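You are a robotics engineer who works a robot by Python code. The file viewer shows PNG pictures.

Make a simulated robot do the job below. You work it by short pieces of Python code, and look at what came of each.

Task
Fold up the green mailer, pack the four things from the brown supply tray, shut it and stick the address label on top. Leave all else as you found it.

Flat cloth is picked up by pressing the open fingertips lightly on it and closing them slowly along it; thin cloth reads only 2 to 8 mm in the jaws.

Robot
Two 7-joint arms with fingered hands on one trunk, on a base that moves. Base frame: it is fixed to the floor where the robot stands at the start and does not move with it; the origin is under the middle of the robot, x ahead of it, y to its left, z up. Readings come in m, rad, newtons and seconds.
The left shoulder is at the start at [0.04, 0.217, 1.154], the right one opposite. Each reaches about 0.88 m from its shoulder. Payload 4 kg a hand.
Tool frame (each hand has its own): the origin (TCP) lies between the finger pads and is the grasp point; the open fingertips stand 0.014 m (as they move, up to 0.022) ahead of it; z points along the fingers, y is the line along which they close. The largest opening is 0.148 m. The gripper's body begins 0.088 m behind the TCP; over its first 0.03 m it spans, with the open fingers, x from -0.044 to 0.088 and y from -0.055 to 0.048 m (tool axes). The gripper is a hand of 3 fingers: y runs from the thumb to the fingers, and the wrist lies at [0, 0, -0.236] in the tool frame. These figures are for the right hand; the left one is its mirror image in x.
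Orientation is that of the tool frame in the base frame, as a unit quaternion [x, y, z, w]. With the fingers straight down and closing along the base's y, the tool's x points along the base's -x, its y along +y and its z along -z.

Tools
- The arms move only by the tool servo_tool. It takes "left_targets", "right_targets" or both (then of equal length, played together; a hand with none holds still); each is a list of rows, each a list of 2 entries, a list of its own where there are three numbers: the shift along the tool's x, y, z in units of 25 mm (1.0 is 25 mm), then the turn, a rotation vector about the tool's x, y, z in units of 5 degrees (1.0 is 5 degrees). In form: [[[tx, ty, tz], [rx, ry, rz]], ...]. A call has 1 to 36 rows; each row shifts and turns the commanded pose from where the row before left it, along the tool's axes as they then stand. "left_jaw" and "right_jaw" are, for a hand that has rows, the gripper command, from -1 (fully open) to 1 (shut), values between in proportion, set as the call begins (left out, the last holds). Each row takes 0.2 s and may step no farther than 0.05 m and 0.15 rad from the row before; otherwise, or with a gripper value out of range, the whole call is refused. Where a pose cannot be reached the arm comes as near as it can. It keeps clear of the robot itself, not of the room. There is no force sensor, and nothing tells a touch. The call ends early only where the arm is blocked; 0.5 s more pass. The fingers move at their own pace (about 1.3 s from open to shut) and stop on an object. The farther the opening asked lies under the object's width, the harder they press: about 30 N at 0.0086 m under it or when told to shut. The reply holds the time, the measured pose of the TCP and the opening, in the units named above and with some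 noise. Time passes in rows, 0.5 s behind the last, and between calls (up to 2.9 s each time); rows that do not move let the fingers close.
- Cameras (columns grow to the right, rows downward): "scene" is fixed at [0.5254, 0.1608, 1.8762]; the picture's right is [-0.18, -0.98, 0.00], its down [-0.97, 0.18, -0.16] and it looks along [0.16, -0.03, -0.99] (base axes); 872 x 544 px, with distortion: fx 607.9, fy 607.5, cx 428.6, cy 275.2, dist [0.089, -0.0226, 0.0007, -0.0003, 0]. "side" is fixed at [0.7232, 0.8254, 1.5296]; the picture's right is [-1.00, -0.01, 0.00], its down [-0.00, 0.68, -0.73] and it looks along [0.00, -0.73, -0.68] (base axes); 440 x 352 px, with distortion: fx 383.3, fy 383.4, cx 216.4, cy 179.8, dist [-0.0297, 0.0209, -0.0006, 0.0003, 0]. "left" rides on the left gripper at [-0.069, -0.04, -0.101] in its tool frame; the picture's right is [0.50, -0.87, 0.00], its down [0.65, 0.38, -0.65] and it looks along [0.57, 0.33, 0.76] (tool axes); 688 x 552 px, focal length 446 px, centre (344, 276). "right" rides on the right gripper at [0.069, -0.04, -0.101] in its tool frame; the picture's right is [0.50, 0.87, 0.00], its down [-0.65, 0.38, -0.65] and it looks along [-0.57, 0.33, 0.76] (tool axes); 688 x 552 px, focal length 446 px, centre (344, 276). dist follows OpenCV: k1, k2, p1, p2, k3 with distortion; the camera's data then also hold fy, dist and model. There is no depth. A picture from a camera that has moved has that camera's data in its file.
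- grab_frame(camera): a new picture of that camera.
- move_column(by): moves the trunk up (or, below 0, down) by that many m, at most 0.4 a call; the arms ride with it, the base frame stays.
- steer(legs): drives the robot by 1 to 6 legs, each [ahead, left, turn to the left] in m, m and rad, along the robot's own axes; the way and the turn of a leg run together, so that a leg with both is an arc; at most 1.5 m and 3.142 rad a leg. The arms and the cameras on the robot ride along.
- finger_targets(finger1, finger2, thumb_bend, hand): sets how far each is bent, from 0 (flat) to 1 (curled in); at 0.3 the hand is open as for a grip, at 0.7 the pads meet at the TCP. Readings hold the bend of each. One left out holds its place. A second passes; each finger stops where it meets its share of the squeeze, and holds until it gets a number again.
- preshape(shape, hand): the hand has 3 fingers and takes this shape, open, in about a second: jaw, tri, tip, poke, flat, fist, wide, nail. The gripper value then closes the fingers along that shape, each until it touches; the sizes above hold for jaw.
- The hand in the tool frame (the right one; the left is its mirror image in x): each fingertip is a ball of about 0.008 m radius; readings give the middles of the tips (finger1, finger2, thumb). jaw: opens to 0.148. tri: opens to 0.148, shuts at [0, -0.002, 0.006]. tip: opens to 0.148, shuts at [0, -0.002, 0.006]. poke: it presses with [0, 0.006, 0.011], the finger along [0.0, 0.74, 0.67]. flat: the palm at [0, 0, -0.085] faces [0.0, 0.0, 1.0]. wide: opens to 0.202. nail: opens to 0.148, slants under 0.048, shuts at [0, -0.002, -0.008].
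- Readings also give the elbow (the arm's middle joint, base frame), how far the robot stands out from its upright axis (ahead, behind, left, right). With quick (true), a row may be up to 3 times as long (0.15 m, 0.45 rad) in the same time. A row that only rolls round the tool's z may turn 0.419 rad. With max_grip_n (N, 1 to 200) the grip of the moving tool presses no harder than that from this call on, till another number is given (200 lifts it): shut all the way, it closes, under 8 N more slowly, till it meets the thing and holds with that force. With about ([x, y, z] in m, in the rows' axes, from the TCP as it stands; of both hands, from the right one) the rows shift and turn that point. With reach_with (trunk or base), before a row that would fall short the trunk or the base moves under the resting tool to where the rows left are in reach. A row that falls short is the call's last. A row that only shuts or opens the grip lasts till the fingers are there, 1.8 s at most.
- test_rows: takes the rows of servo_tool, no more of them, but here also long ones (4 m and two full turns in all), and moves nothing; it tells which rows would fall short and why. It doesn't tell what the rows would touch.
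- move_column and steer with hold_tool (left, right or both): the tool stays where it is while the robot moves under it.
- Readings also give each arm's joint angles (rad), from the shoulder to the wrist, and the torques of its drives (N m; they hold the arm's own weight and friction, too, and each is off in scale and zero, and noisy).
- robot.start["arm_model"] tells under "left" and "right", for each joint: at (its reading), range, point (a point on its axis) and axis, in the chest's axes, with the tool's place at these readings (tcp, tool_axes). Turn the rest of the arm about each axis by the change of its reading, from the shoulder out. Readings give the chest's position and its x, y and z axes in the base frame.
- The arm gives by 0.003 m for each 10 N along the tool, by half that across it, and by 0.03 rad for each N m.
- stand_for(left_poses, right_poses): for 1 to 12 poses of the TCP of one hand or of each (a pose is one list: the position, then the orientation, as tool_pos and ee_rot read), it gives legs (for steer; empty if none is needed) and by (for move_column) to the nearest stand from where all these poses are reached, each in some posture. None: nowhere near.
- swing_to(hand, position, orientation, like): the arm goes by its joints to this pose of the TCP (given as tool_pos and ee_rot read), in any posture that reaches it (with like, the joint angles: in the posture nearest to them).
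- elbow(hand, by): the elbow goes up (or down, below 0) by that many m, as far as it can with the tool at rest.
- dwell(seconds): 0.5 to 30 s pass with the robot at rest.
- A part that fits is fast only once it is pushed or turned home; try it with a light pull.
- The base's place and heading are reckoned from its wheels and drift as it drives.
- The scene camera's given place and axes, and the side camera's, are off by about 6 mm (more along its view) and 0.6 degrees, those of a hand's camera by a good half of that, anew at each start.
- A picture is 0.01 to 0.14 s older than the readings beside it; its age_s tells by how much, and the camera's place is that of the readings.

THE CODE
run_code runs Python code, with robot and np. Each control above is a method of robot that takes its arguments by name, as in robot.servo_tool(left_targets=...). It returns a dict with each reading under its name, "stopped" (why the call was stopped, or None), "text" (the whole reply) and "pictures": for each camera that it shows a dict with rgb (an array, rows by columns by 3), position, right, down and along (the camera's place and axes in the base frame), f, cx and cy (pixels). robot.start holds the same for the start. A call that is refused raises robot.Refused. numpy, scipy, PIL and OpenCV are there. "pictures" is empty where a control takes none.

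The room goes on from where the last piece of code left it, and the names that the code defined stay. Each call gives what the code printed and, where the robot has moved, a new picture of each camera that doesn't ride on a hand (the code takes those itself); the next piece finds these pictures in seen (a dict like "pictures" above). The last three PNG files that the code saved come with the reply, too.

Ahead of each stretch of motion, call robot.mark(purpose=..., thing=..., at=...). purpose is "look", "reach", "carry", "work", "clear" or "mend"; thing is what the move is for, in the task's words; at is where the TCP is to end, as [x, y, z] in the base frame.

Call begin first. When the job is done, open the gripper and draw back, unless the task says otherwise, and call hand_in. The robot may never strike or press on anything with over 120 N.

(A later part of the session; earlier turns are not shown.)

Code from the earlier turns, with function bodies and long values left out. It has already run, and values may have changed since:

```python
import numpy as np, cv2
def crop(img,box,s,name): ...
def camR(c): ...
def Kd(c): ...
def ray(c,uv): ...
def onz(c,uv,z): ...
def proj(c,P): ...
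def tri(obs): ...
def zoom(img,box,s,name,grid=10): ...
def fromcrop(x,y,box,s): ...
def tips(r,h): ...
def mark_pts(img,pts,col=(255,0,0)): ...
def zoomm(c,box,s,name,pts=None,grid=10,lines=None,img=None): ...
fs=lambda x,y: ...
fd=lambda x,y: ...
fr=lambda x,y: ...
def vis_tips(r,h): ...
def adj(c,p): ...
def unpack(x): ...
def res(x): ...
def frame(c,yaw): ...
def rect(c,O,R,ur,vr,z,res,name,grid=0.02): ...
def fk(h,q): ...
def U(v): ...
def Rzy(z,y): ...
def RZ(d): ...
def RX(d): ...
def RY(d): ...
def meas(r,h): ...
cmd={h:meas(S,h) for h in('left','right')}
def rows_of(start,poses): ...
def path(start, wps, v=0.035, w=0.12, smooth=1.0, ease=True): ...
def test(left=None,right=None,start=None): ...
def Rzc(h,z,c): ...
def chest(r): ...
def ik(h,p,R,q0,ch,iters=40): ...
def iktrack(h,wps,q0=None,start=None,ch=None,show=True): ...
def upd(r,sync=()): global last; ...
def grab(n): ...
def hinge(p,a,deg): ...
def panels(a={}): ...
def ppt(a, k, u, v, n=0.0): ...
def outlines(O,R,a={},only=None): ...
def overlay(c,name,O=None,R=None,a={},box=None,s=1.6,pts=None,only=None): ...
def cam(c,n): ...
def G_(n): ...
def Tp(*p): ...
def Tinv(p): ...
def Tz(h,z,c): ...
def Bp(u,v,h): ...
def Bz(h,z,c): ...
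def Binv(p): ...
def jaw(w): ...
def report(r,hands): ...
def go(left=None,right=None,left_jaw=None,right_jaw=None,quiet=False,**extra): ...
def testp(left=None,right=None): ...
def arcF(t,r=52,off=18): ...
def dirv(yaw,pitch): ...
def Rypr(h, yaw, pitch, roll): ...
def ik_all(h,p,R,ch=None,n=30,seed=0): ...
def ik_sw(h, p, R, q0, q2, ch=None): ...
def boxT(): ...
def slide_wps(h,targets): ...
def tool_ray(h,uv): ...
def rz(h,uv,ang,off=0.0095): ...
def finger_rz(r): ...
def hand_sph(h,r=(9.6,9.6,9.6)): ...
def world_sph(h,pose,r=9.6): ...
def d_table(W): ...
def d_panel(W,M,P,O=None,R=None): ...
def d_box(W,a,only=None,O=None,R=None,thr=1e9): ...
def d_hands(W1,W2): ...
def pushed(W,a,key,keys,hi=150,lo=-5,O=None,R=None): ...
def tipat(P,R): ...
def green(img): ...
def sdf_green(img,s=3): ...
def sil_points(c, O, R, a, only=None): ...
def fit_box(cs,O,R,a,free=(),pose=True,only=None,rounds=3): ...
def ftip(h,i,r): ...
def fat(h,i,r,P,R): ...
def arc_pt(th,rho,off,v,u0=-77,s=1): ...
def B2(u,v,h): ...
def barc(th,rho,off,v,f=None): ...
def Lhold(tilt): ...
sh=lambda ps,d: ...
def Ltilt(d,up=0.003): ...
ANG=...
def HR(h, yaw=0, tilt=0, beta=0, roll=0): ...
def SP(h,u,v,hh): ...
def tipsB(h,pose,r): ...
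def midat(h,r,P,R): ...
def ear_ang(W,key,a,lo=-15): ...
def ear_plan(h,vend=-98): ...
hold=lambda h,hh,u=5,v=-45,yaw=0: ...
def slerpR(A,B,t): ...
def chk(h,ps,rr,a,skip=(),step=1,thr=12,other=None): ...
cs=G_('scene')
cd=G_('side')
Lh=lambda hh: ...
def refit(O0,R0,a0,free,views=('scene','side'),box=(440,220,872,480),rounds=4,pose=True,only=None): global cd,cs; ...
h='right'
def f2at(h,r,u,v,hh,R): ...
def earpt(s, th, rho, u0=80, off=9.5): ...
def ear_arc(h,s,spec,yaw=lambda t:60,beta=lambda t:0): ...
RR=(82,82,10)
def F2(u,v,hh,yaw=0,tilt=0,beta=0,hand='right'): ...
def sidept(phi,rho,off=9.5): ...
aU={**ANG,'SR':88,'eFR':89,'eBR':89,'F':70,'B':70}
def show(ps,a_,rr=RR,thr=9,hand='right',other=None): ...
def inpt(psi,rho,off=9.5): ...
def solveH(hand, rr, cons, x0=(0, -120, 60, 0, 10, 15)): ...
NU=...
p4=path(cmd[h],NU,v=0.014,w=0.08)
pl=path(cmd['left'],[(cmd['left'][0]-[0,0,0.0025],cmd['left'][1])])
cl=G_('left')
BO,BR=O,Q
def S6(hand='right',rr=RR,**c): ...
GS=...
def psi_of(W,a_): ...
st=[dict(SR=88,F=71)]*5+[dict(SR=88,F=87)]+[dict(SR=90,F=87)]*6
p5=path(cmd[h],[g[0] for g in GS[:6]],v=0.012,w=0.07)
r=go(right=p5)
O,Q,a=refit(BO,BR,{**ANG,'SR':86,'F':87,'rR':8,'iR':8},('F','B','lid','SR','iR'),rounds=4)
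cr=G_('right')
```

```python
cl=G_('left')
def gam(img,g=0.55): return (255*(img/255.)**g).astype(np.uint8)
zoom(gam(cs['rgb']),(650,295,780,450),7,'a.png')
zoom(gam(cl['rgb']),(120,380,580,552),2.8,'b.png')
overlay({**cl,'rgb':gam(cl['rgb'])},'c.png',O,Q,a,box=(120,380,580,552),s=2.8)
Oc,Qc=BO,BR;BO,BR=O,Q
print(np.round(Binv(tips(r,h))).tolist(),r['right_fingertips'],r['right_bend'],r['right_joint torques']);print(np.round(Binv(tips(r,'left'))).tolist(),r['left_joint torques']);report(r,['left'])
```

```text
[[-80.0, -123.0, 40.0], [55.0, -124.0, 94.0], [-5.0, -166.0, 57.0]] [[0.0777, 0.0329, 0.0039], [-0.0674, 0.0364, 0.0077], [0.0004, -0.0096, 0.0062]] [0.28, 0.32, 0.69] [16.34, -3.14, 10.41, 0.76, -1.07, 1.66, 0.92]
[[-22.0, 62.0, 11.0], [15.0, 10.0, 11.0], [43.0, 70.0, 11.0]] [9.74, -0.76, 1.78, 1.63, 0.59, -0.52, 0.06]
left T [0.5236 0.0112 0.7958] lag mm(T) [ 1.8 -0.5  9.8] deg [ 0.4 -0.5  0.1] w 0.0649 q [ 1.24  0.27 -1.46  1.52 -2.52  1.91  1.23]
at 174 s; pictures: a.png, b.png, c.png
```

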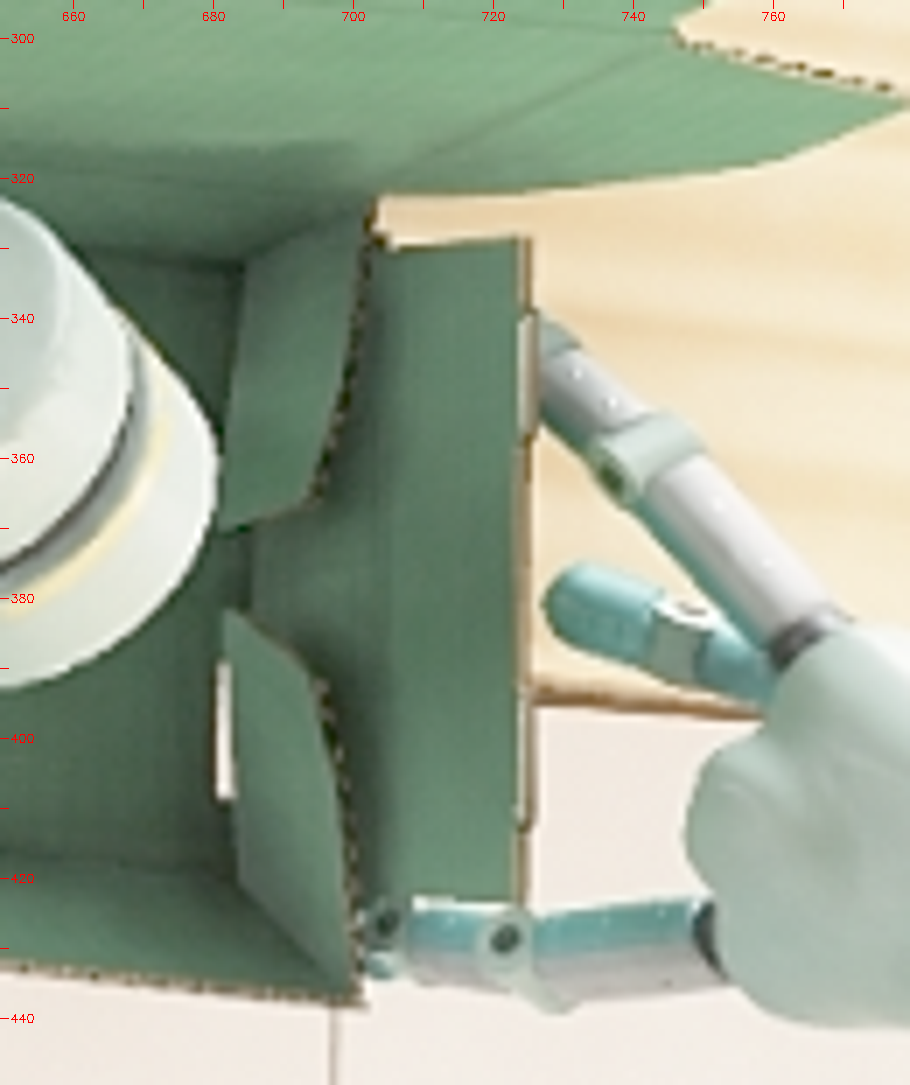

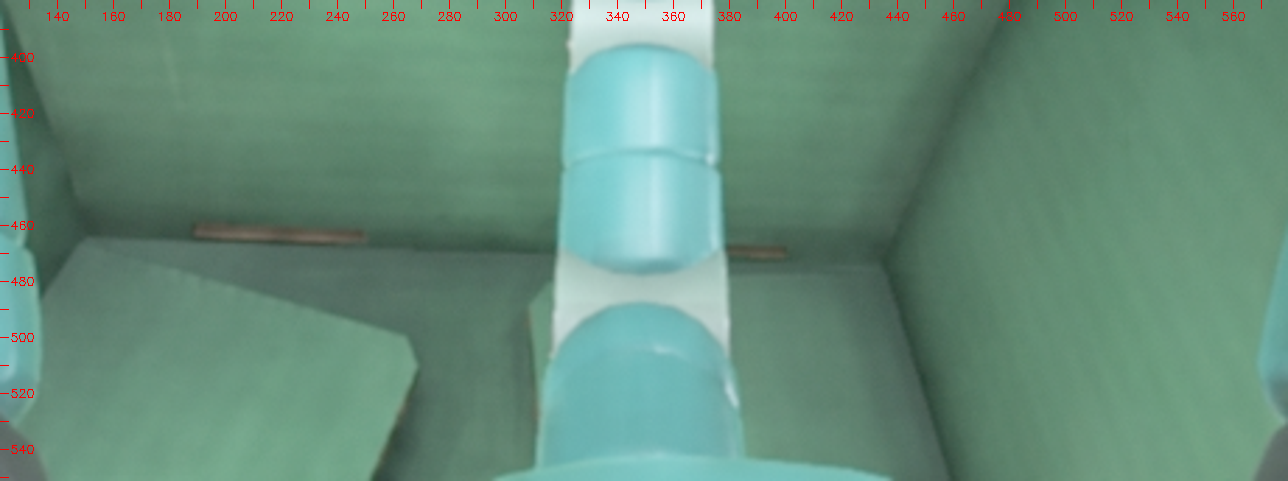

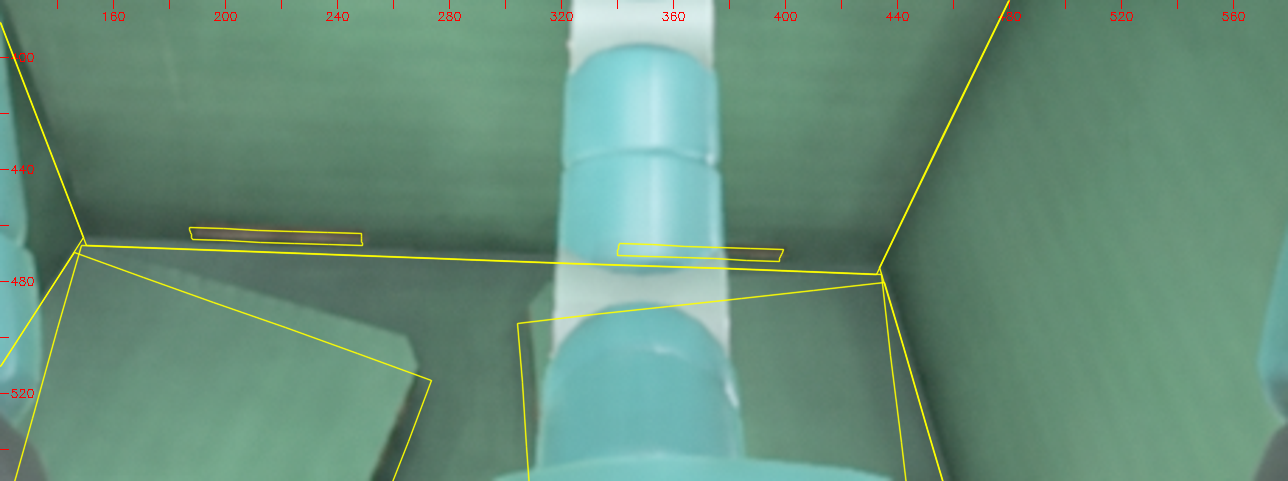

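```python
ANG.update(F=73.7,B=82.3,lid=0.5,SR=88,rR=5,iR=5)
print(tipsB(h,cmd[h],RR).tolist())
H1=[S6(f1u=-80,f2v=-129,f2h=94,f1v=-134,f1h=42,tilt=16),S6(f1u=-112,f2v=-128,f2h=92,f1v=-130,f1h=42,tilt=16),S6(f1u=-116,f2v=-128,f2h=92,f1v=-102,f1h=42,tilt=16)]
for ps,x in H1: print(x,end=' ');show(ps,{**ANG,'eFR':89,'eBR':89})
p6=path(cmd[h],[g[0] for g in H1],v=0.008,w=0.05);print(len(p6))
robot.mark(purpose='mend',thing='green mailer (finger round the front corner)',at=[float(x) for x in p6[-1][0]])
r=go(right=p6);print(np.round(Binv(tips(r,h))).tolist(),r['right_fingertips'])
O,Q,a=refit(BO,BR,{**ANG,'SR':86,'rR':8,'iR':8},('F','B','lid'),rounds=4)
overlay({**cs,'rgb':gam(cs['rgb'])},'a.png',O,Q,a,box=(640,295,790,450),s=6)
cr=G_('right');overlay(cr,'c.png',O,Q,a,s=1.5)
```

```text
[[-67.0, -111.0, 44.0], [62.0, -120.0, 101.0], [-0.0, -164.0, 59.0]]
[ 9. 16. 22.] [[-80, -134, 42], [52, -129, 94], [-7, -180, 54]] {'F': (8.8, 'f1d'), 'eFR': (6.0, 'f1d'), 'SR': (1.9, 'f1d'), 'rR': (6.4, 'f2d'), 'iR': (-2.1, 'f2d')} 46.2 101
[ 7. 16. 21.] [[-112, -130, 42], [21, -128, 92], [-40, -178, 53]] {'rR': (4.1, 'f2d'), 'iR': (-3.4, 'f2d')} 48.9 93
[-5. 16. 21.] [[-116, -102, 42], [14, -128, 92], [-55, -164, 53]] {'rR': (4.2, 'f2d'), 'iR': (-3.2, 'f2d')} 56.0 93
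12
TEXT ["right joints allow a turn about the tool's z of: [2.443, -3.84]"]
right T [ 0.4561 -0.1897  0.8434] lag mm(T) [-0.2  0.4  1.3] deg [ 0.2 -0.1 -0.2] w 0.0688 q [ 1.57  0.88 -1.99  2.33  1.16 -1.23  0.6 ]
[[-111.0, -103.0, 44.0], [11.0, -132.0, 90.0], [-56.0, -163.0, 54.0]] [[0.066, 0.0403, 0.0069], [-0.0679, 0.0354, 0.0075], [0.0004, -0.0096, 0.0062]]
fit: inliers 0.61 pose [ 0.5138 -0.0347  0.781 ] -0.34 {'F': 73.7, 'B': 82.1, 'lid': 0.7}
at 177 s; pictures: scene, side, a.png, c.png
```

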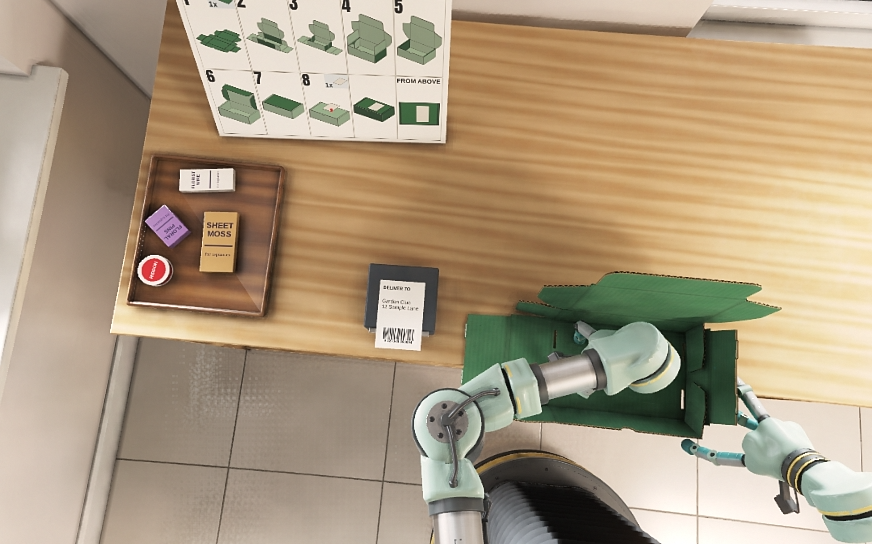

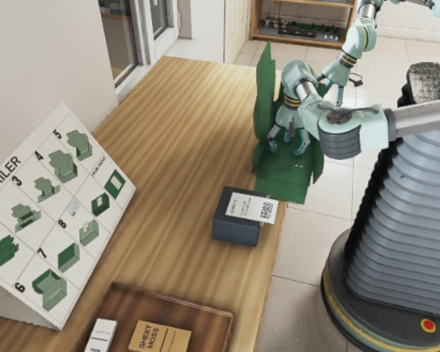

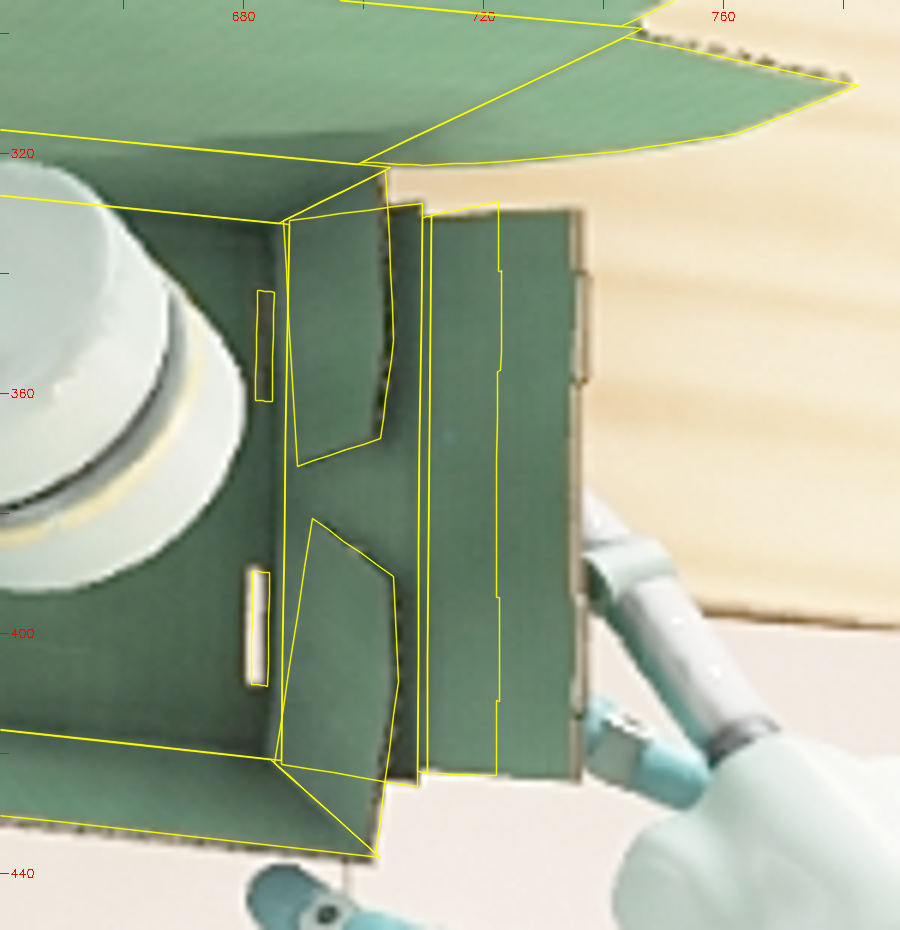

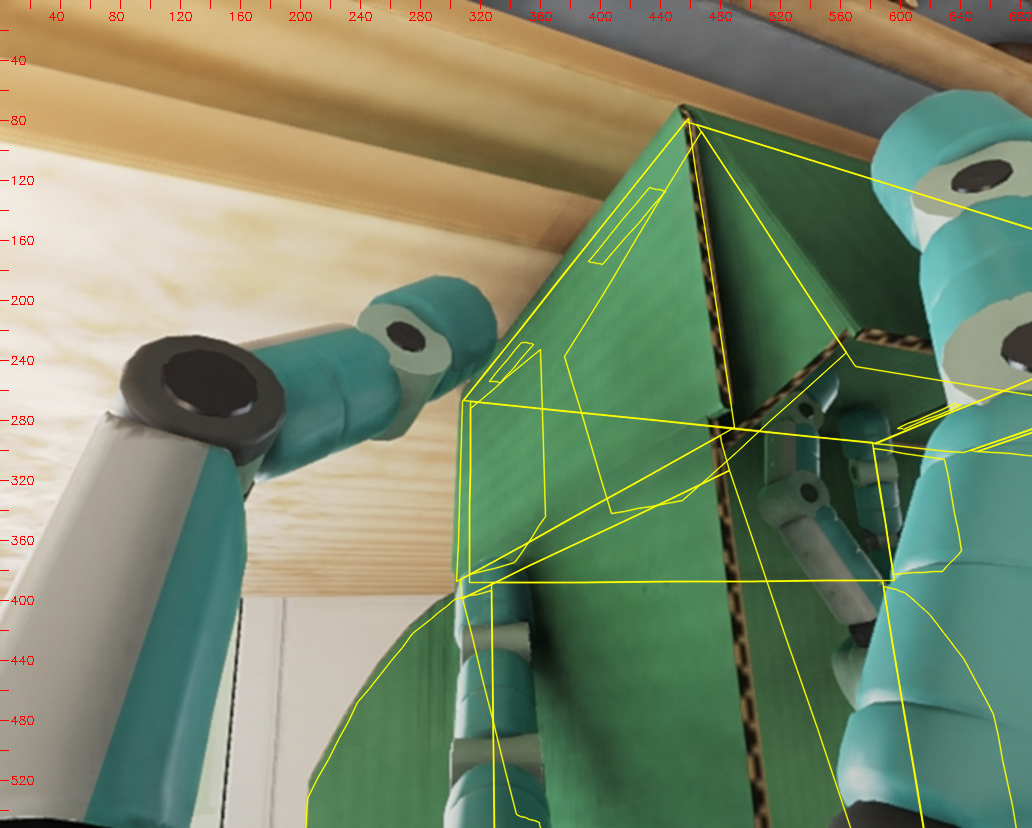

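```python
BO,BR=O,Q;ANG.update(F=73.7,B=82.1)
H2=[S6(f1u=-104,f2v=-127,f2h=100,f1v=-101,f1h=43,tilt=15),
    S6(f1u=-92,f2v=-124,f2h=105,f1v=-100,f1h=44,tilt=15),
    S6(f1u=-91,f2v=-107,f2h=108,f1v=-91,f1h=45,tilt=15),
    S6(f1u=-91,f2v=-91,f2h=101,thv=-130.5,f1h=43,tilt=15)]
for ps,x in H2: print(x,tipsB(h,ps,RR).tolist())
p7=path(cmd[h],[g[0] for g in H2],v=0.007,w=0.05);print(len(p7))
robot.mark(purpose='work',thing='green mailer (right inner wall)',at=[float(x) for x in p7[-1][0]])
r=go(right=p7);print(np.round(Binv(tips(r,h))).tolist(),r['right_fingertips'])
O,Q,a=refit(BO,BR,{**ANG,'SR':89,'rR':30,'iR':30,'F':87},('F','B','lid'),rounds=4)
overlay({**cs,'rgb':gam(cs['rgb'])},'a.png',O,Q,a,box=(620,295,790,450),s=6)
cr=G_('right');overlay(cr,'c.png',O,Q,a,s=1.5);cl=G_('left');overlay({**cl,'rgb':gam(cl['rgb'])},'b.png',O,Q,a,box=(120,380,580,552),s=2.8)
```

```text
[-5. 15. 25.] [[-104.0, -101.0, 43.0], [23.0, -127.0, 100.0], [-44.0, -163.0, 58.0]]
[-3. 15. 26.] [[-92.0, -100.0, 44.0], [34.0, -124.0, 105.0], [-32.0, -161.0, 61.0]]
[ 0. 15. 27.] [[-91.0, -91.0, 45.0], [35.0, -107.0, 108.0], [-28.0, -148.0, 63.0]]
[-2. 15. 25.] [[-91.0, -72.0, 43.0], [37.0, -91.0, 101.0], [-28.0, -130.0, 59.0]]
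9
TEXT ["right joints allow a turn about the tool's z of: [2.443, -4.014]"]
right T [ 0.4818 -0.1591  0.8513] lag mm(T) [-0.6 -2.4  3.7] deg [ 0.3 -0.4 -0.2] w 0.0704 q [ 1.56  0.77 -1.96  2.27  1.14 -1.26  0.62]
[[-90.0, -74.0, 46.0], [35.0, -104.0, 100.0], [-29.0, -132.0, 62.0]] [[0.0698, 0.0406, 0.0069], [-0.0692, 0.03, 0.0077], [0.0004, -0.0096, 0.0062]]
fit: inliers 0.57 pose [ 0.5141 -0.0305  0.781 ] -0.24 {'F': 84.4, 'B': 83.0, 'lid': -0.7}
at 180 s; pictures: scene, side, a.png, c.png, b.png
```

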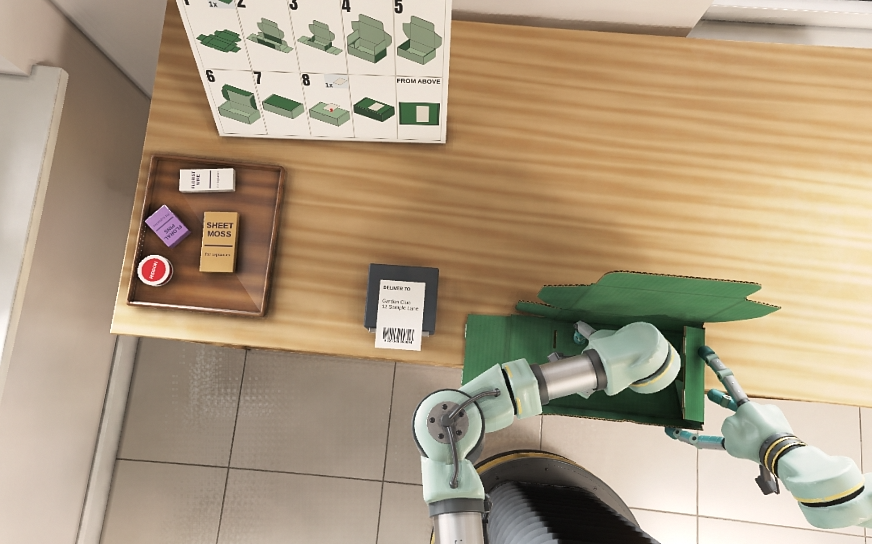

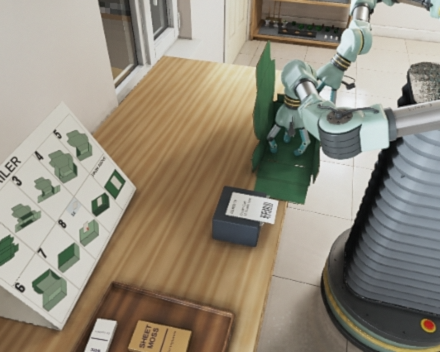

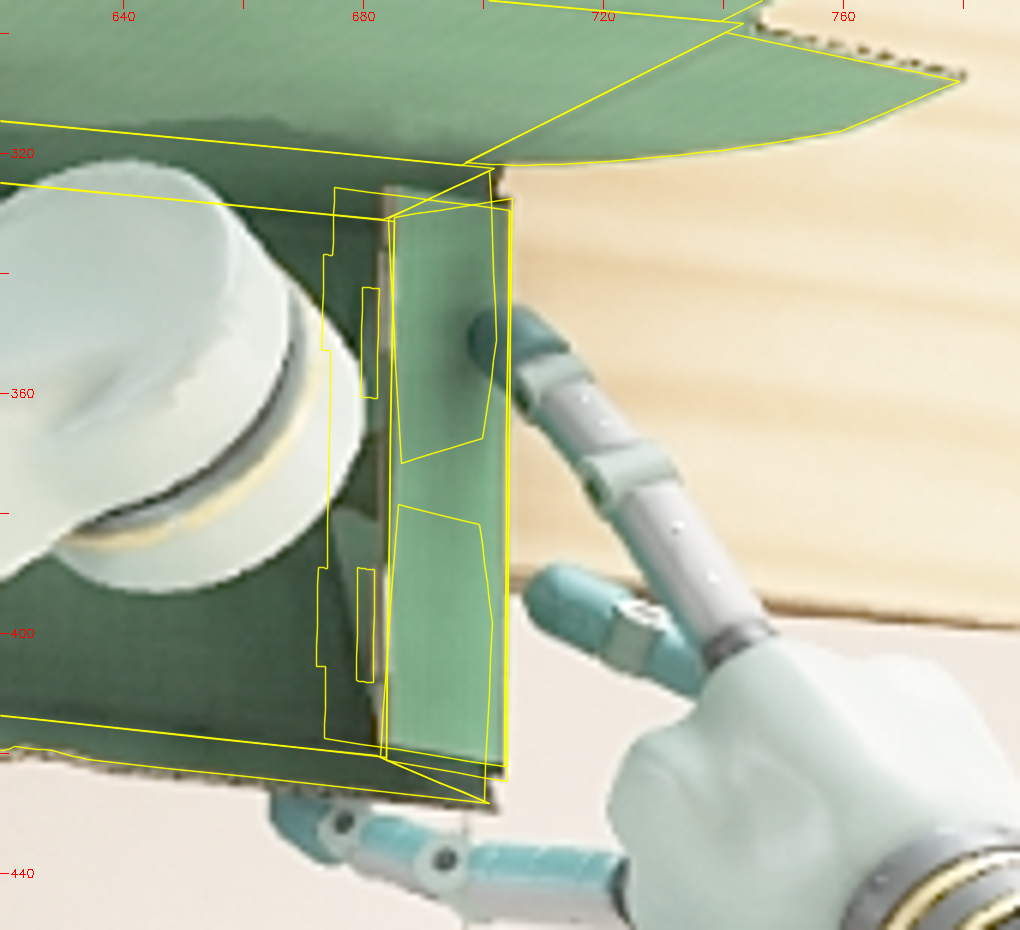

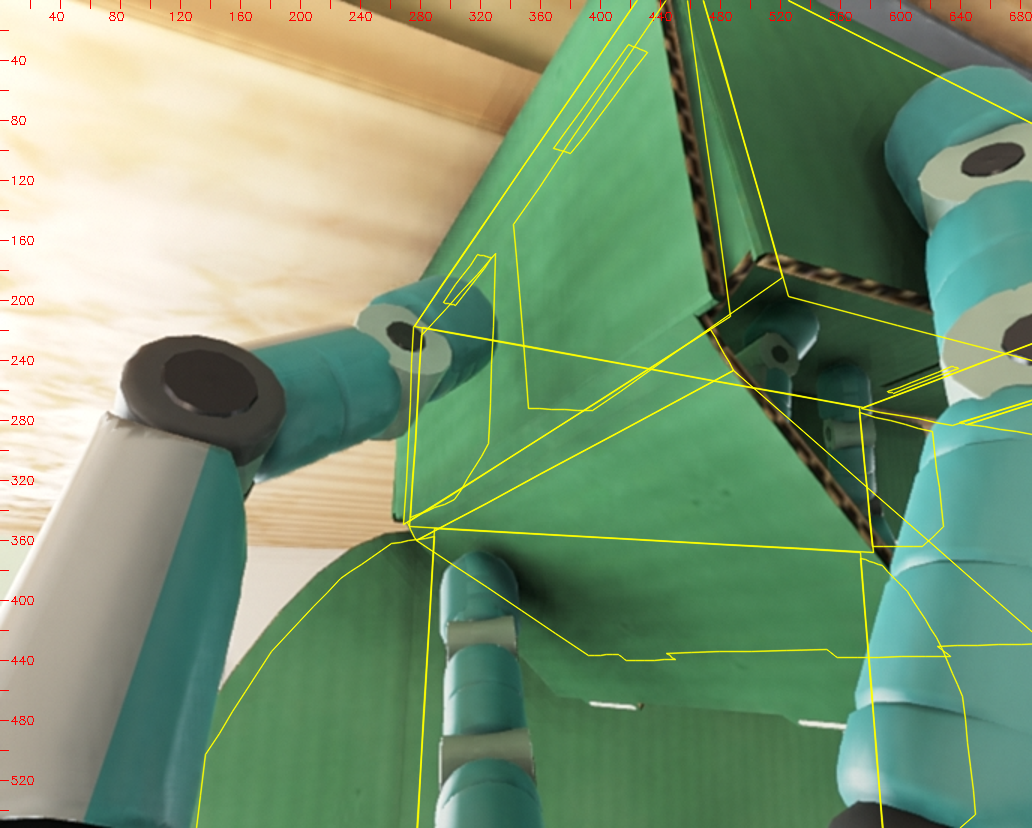

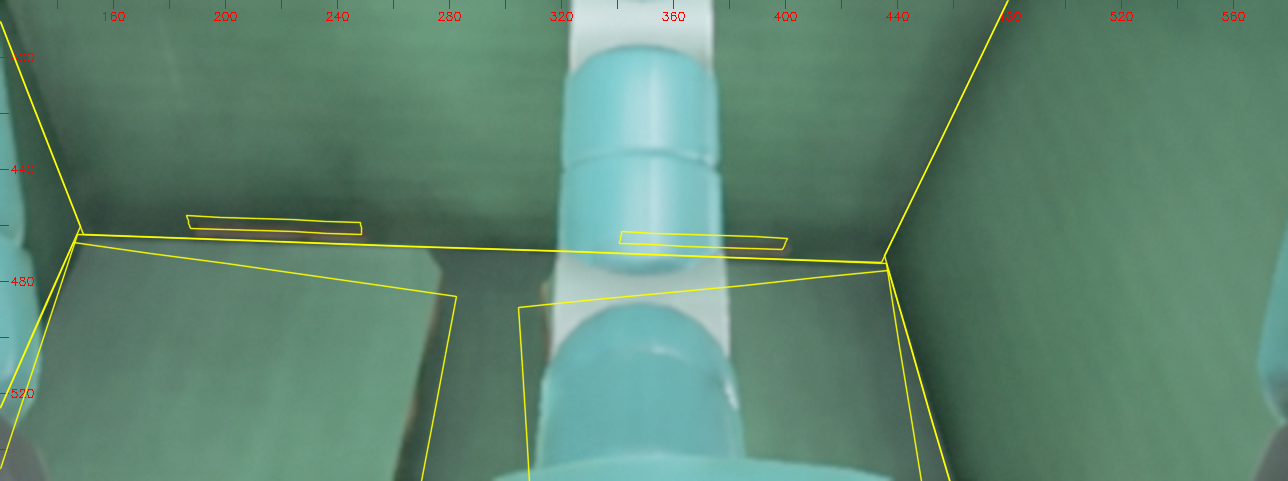

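```python
ANG.update(F=84.5,B=82.3)
K=[S6(f1u=-90,f2v=-79,f2h=104,thv=-131,f1h=44,tilt=13),S6(f1u=-89,f2v=-70,f2h=96,thv=-131,f1h=42,tilt=12),S6(f1u=-89,f2v=-71,f2h=86,thv=-131,f1h=38,tilt=11)]
for (ps,x),psi in zip(K,(66,80,92)): print(x,end=' ');show(ps,{**ANG,'SR':90,'F':87,'eFR':90,'eBR':90,'rR':psi/2,'iR':psi/2})
p8=path(cmd[h],[g[0] for g in K],v=0.006,w=0.04);print(len(p8))
r=go(right=p8);print(np.round(Binv(tips(r,h))).tolist(),r['right_fingertips'])
a={**ANG,'SR':90,'F':87,'eFR':90,'eBR':90,'rR':46,'iR':46}
cs=G_('scene');overlay({**cs,'rgb':gam(cs['rgb'])},'a.png',a=a,box=(620,295,790,450),s=6)
cr=G_('right');overlay(cr,'c.png',a=a,s=1.5);cl=G_('left');overlay({**cl,'rgb':gam(cl['rgb'])},'b.png',a=a,box=(120,380,580,552),s=2.8)
```

```text
[ 9. 13. 26.] [[-90, -85, 44], [39, -79, 104], [-18, -131, 63]] {'F': (0.0, 'f1d'), 'eFR': (4.5, 'thd'), 'SR': (1.5, 'thd'), 'rR': (6.1, 'thd'), 'iR': (-2.3, 'f2d')} 54.9 57
[17. 12. 23.] [[-89, -96, 42], [40, -70, 96], [-10, -131, 58]] {'F': (-1.1, 'f1m'), 'eFR': (2.7, 'f1m'), 'SR': (1.5, 'thd'), 'rR': (7.2, 'f1m'), 'iR': (-0.7, 'f2d')} 50.7 46
[14. 11. 20.] [[-89, -94, 38], [43, -71, 86], [-11, -131, 52]] {'F': (-1.8, 'f1m'), 'eFR': (3.6, 'f1m'), 'SR': (1.5, 'thd'), 'rR': (6.9, 'f1m'), 'iR': (-0.6, 'f2d')} 44.6 44
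12
TEXT ["right joints allow a turn about the tool's z of: [2.967, -3.316]"]
right T [ 0.4958 -0.1585  0.843 ] lag mm(T) [-1.9 -0.9  2.3] deg [ 0.8 -0.6 -0. ] w 0.0718 q [ 1.65  0.74 -2.04  2.1   1.34 -1.02  0.05]
[[-89.0, -92.0, 41.0], [40.0, -77.0, 86.0], [-13.0, -131.0, 54.0]] [[0.0683, 0.0432, 0.006], [-0.0684, 0.0359, 0.008], [0.0004, -0.0096, 0.0062]]
at 183 s; pictures: scene, side, a.png, c.png, b.png
```

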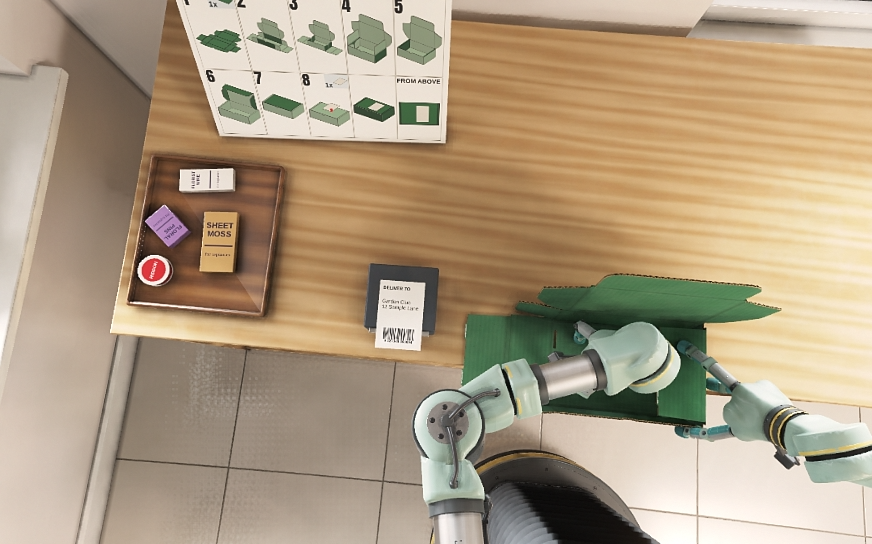

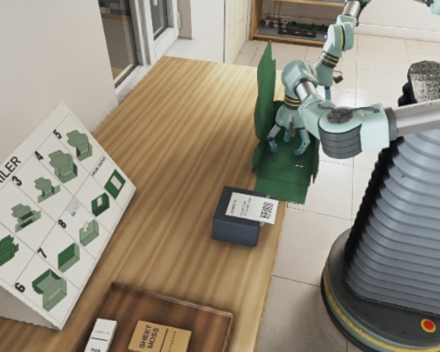

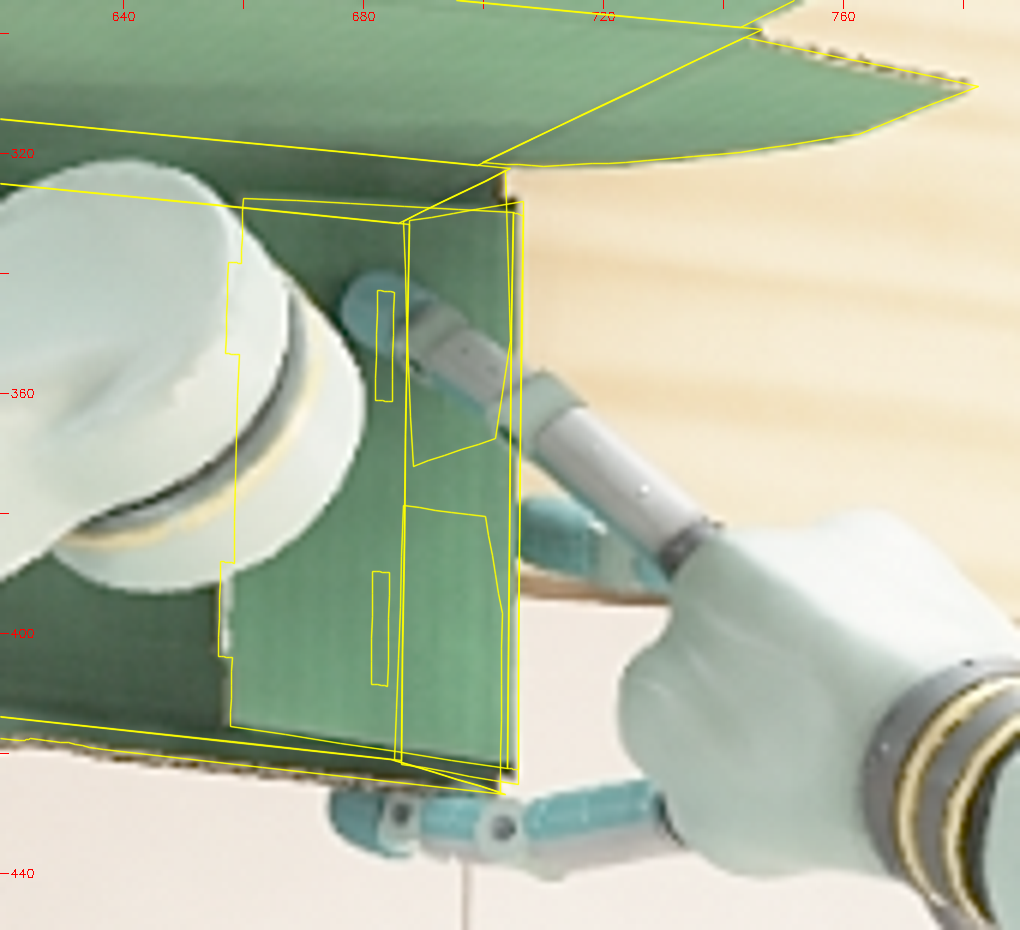

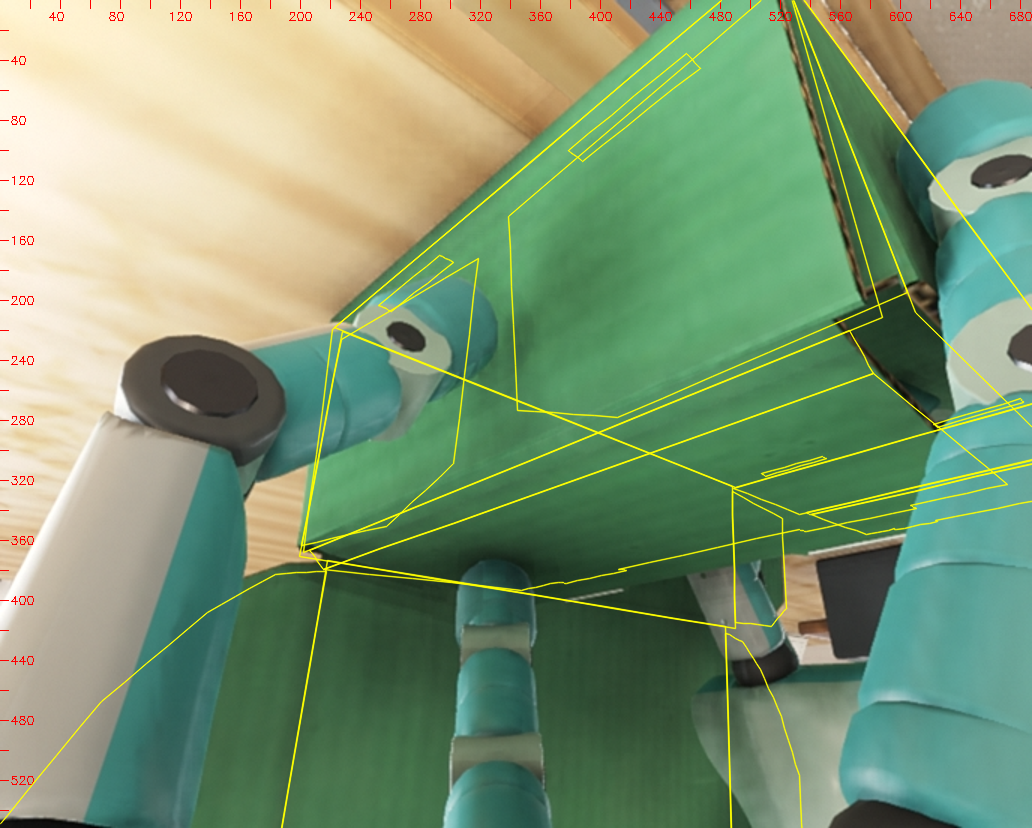

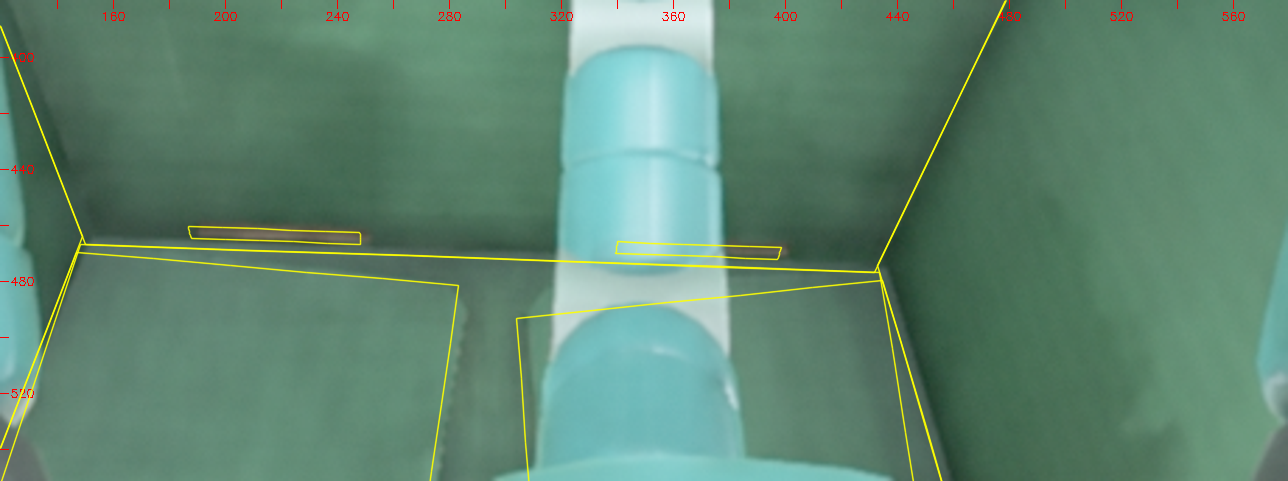

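```python
K=[S6(f1u=-92,f2v=-75,f2h=68,thv=-130.5,f1h=32,tilt=8),S6(f1u=-96,f2v=-82,f2h=52,thv=-129.5,f1h=24,tilt=4),S6(f1u=-99,f2v=-91,f2h=38,thv=-128.5,f1h=18,tilt=1)]
for (ps,x),psi in zip(K,(118,140,160)): print(x,end=' ');show(ps,{**ANG,'SR':90,'F':87,'eFR':90,'eBR':90,'rR':psi/2,'iR':psi/2})
p9=path(cmd[h],[g[0] for g in K],v=0.006,w=0.04);print(len(p9))
r=go(right=p9);print(np.round(Binv(tips(r,h))).tolist(),r['right_fingertips'])
a={**ANG,'SR':90,'F':87,'eFR':90,'eBR':90,'rR':75,'iR':75}
cs=G_('scene');overlay({**cs,'rgb':gam(cs['rgb'])},'a.png',a=a,box=(620,295,790,450),s=6)
cr=G_('right');overlay(cr,'c.png',a=a,s=1.5);cl=G_('left');overlay({**cl,'rgb':gam(cl['rgb'])},'b.png',a=a,box=(120,380,580,552),s=2.8)
```

```text
[ 7.  8. 15.] [[-92, -86, 32], [45, -75, 68], [-18, -130, 43]] {'F': (-0.9, 'f1m'), 'eFR': (4.1, 'thd'), 'SR': (1.1, 'thd'), 'iR': (0.2, 'f2d')} 35.3 44
[-2.  4. 11.] [[-96, -75, 24], [43, -82, 52], [-28, -130, 34]] {'F': (1.6, 'f1m'), 'eFR': (3.2, 'thd'), 'SR': (0.2, 'thd'), 'iR': (-1.9, 'f2d')} 28.0 49
[-10.   1.   8.] [[-99, -66, 18], [39, -91, 38], [-39, -128, 27]] {'F': (1.7, 'f1p'), 'eFR': (2.2, 'thd'), 'SR': (-0.8, 'thd'), 'rR': (8.0, 'f2m'), 'iR': (-2.9, 'f2d')} 25.7 56
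14
TEXT ["right joints allow a turn about the tool's z of: [2.443, -3.491]"]
right T [ 0.4769 -0.1493  0.8187] lag mm(T) [1.8 3.8 4.5] deg [ 0.4 -0.8  0.3] w 0.0697 q [ 1.71  0.49 -2.14  2.    1.63 -1.25  0.55]
[[-93.0, -62.0, 21.0], [42.0, -89.0, 44.0], [-37.0, -124.0, 31.0]] [[0.0673, 0.0417, 0.0078], [-0.0724, 0.0394, 0.0063], [0.0004, -0.0096, 0.0062]]
at 186 s; pictures: scene, side, a.png, c.png, b.png
```

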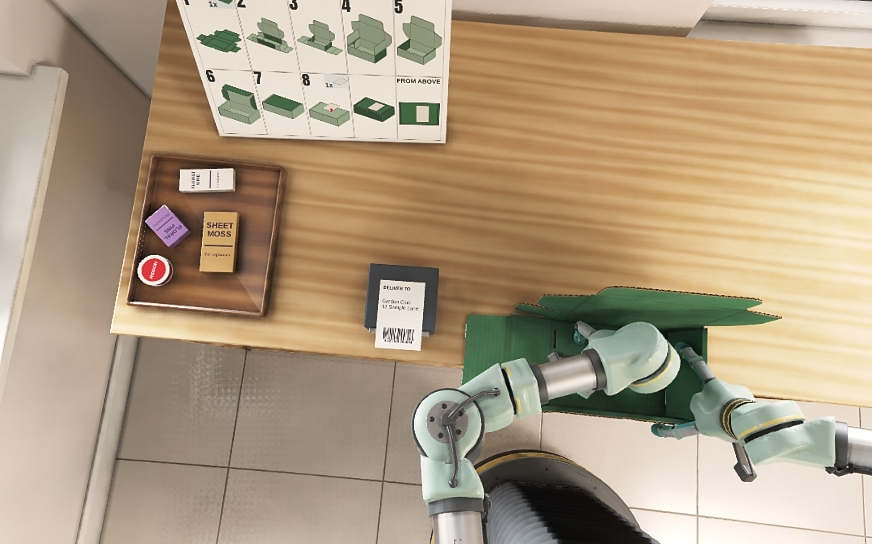

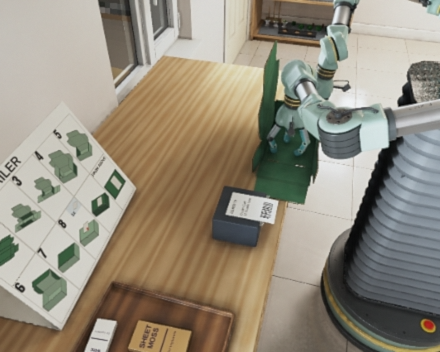

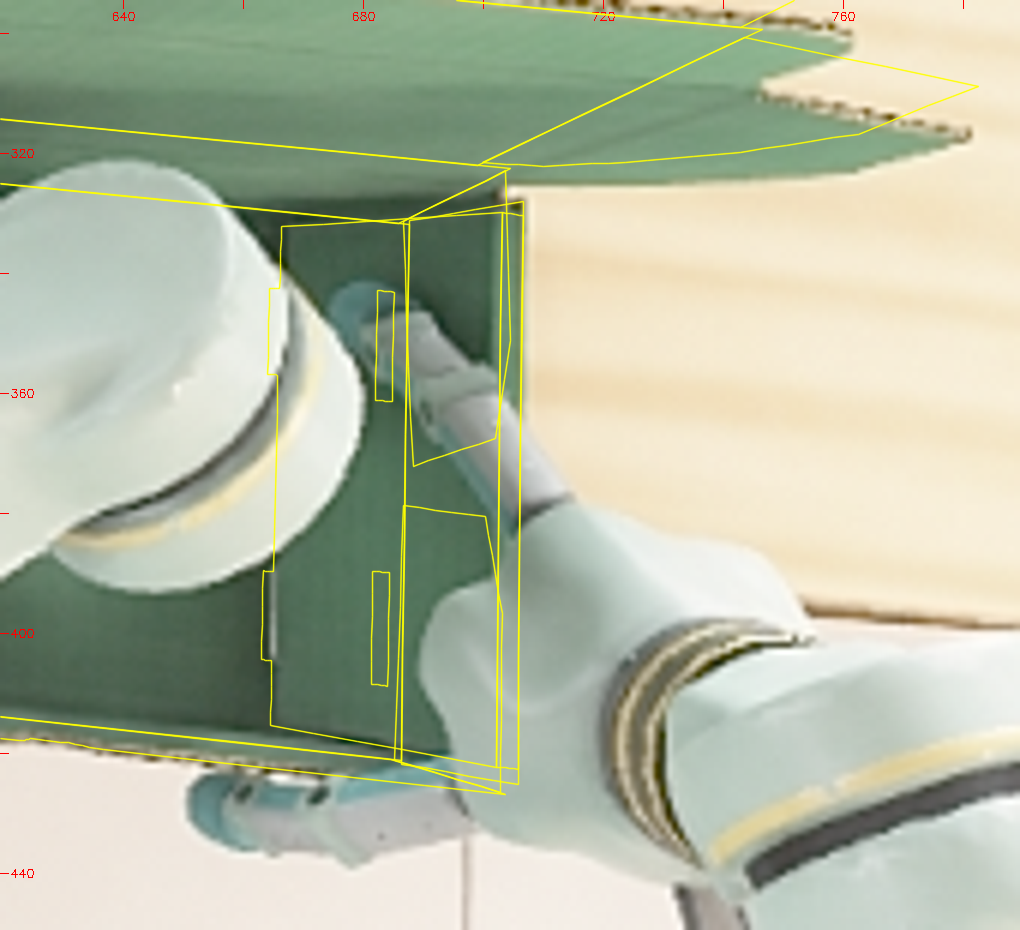

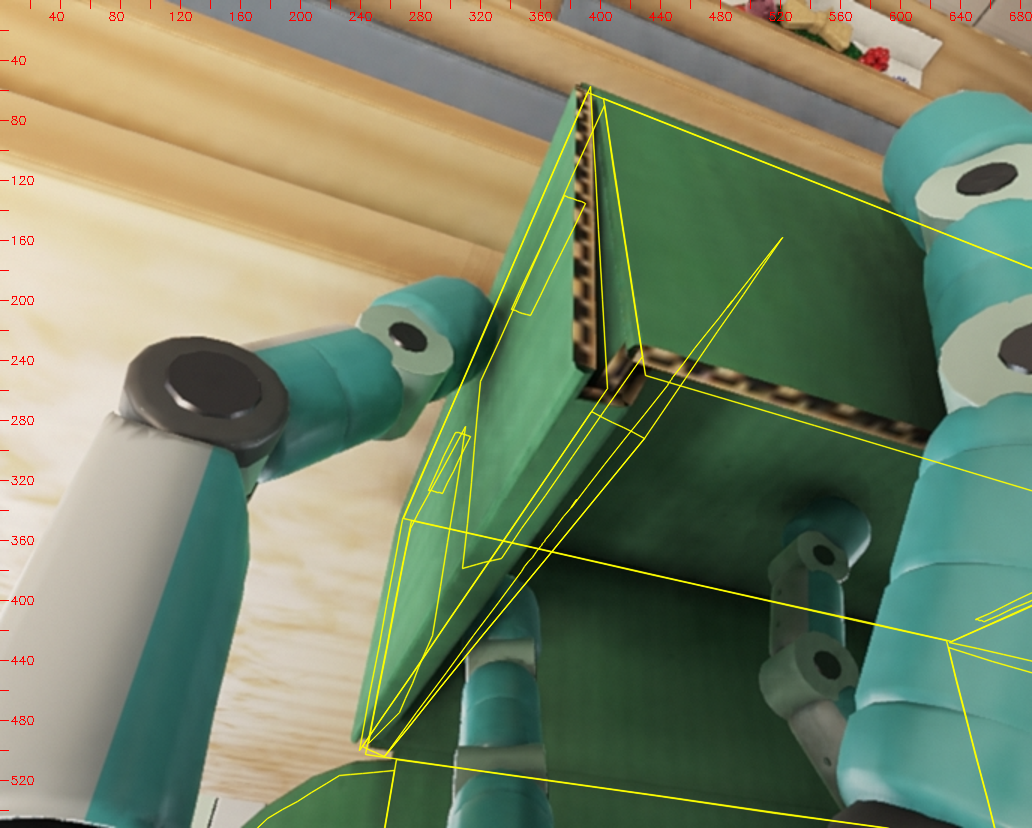

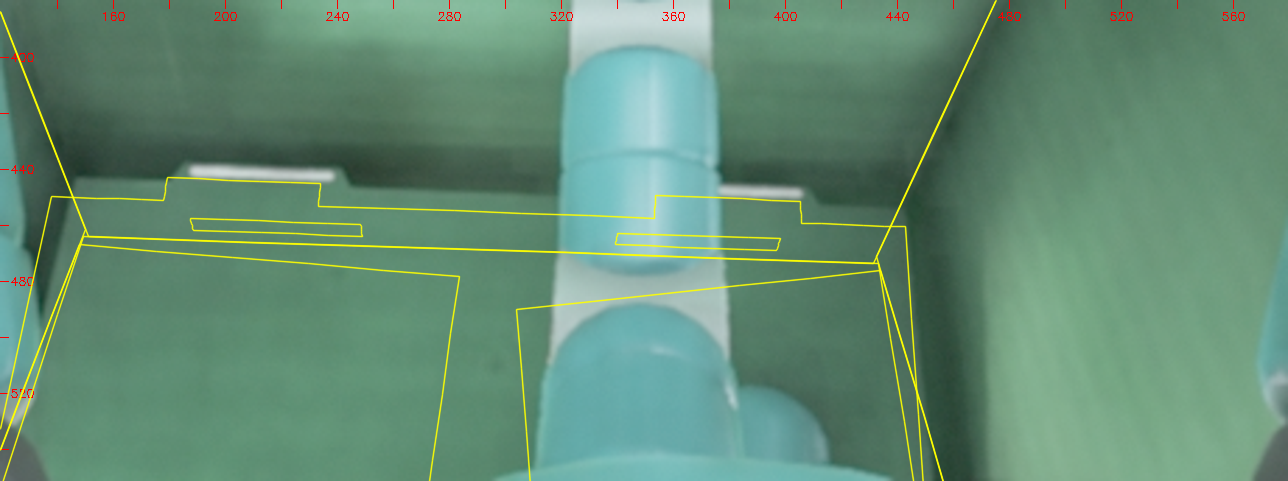

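```python
print(r['right_joint torques'],r['chest position'])
K2=S6(f1u=-102,f2v=-91,f2h=24,thv=-129,f1h=12,tilt=-2)
print(K2[1],end=' ');show(K2[0],{**ANG,'SR':90,'F':89,'B':88,'eFR':90,'eBR':90,'rR':81,'iR':81});show(K2[0],{**ANG,'SR':90,'F':89,'B':88,'eFR':90,'eBR':90,'rR':90,'iR':90},rr=(82,28,10))
p10=path(cmd[h],[K2[0]],v=0.005,w=0.04)
r=go(right=p10);print(np.round(Binv(tips(r,h))).tolist(),r['right_fingertips'],r['right_joint torques'])
cl=G_('left');zoom(gam(cl['rgb']),(120,380,580,552),2.8,'a.png')
def extra(r): return [l for l in r['text'].split('\n') if not any(l.startswith(s) for s in('time','left','right','trunk travel','robot x','stands out','chest'))]
r=upd(robot.finger_targets(finger2=0.7,hand='right'));print(extra(r));report(r,[h]);print(np.round(Binv(tips(r,h))).tolist(),r['right_fingertips'],r['right_bend'],r['right_joint torques'])
a={**ANG,'SR':90,'F':89,'B':88,'eFR':90,'eBR':90,'rR':90,'iR':90}
cr=G_('right');overlay(cr,'c.png',a=a,s=1.5);cl=G_('left');overlay({**cl,'rgb':gam(cl['rgb'])},'b.png',a=a,box=(120,380,580,552),s=2.8,only=['floor','iR','slotRa','slotRb'])
```

```text
[14.42, -0.41, 4.58, 1.15, 0.84, 0.16, 0.28] [0.0156, -0.0263, 1.1614]
[-10.  -2.   5.] [[-102, -67, 12], [37, -91, 24], [-41, -129, 20]] {'F': (1.0, 'f1p'), 'eFR': (2.7, 'thd'), 'SR': (-0.3, 'thd'), 'rR': (8.5, 'f2m'), 'iR': (-5.8, 'f2d')} 16.6 55
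[[-102, -67, 12], [-13, -110, 21], [-41, -129, 20]] {'F': (1.0, 'f1p'), 'eFR': (-4.5, 'f2d'), 'eBR': (3.5, 'f2m'), 'SR': (-1.5, 'f2d'), 'rR': (4.2, 'f2p'), 'iR': (-8.0, 'f2d')} 13.5 58
TEXT ["right joints allow a turn about the tool's z of: [2.618, -3.491]"]
right T [ 0.473  -0.1491  0.8093] lag mm(T) [-0.1  4.3  2.9] deg [ 0.3 -0.7  0.6] w 0.0706 q [ 1.7   0.45 -2.15  1.94  1.73 -1.26  0.48]
[[-99.0, -63.0, 13.0], [36.0, -88.0, 28.0], [-42.0, -126.0, 23.0]] [[0.0673, 0.0417, 0.0078], [-0.0705, 0.0386, 0.0059], [0.0002, -0.0114, 0.0061]] [14.16, 0.45, 4.33, 0.1, 0.38, -0.19, 0.37]
[]
right T [ 0.4721 -0.1514  0.8079] lag mm(T) [-1.   1.9  1.5] deg [ 0.2 -0.2  0.1] w 0.0711 q [ 1.7   0.45 -2.15  1.93  1.74 -1.26  0.48]
[[-101.0, -63.0, 14.0], [33.0, -87.0, 27.0], [-43.0, -126.0, 22.0]] [[0.0692, 0.0435, 0.0053], [-0.068, 0.0424, 0.0044], [0.0006, -0.0087, 0.0056]] [0.31, 0.31, 0.68] [15.63, 0.16, 4.9, 0.11, -0.03, -0.28, 0.26]
at 188 s; pictures: scene, side, a.png, c.png, b.png
```

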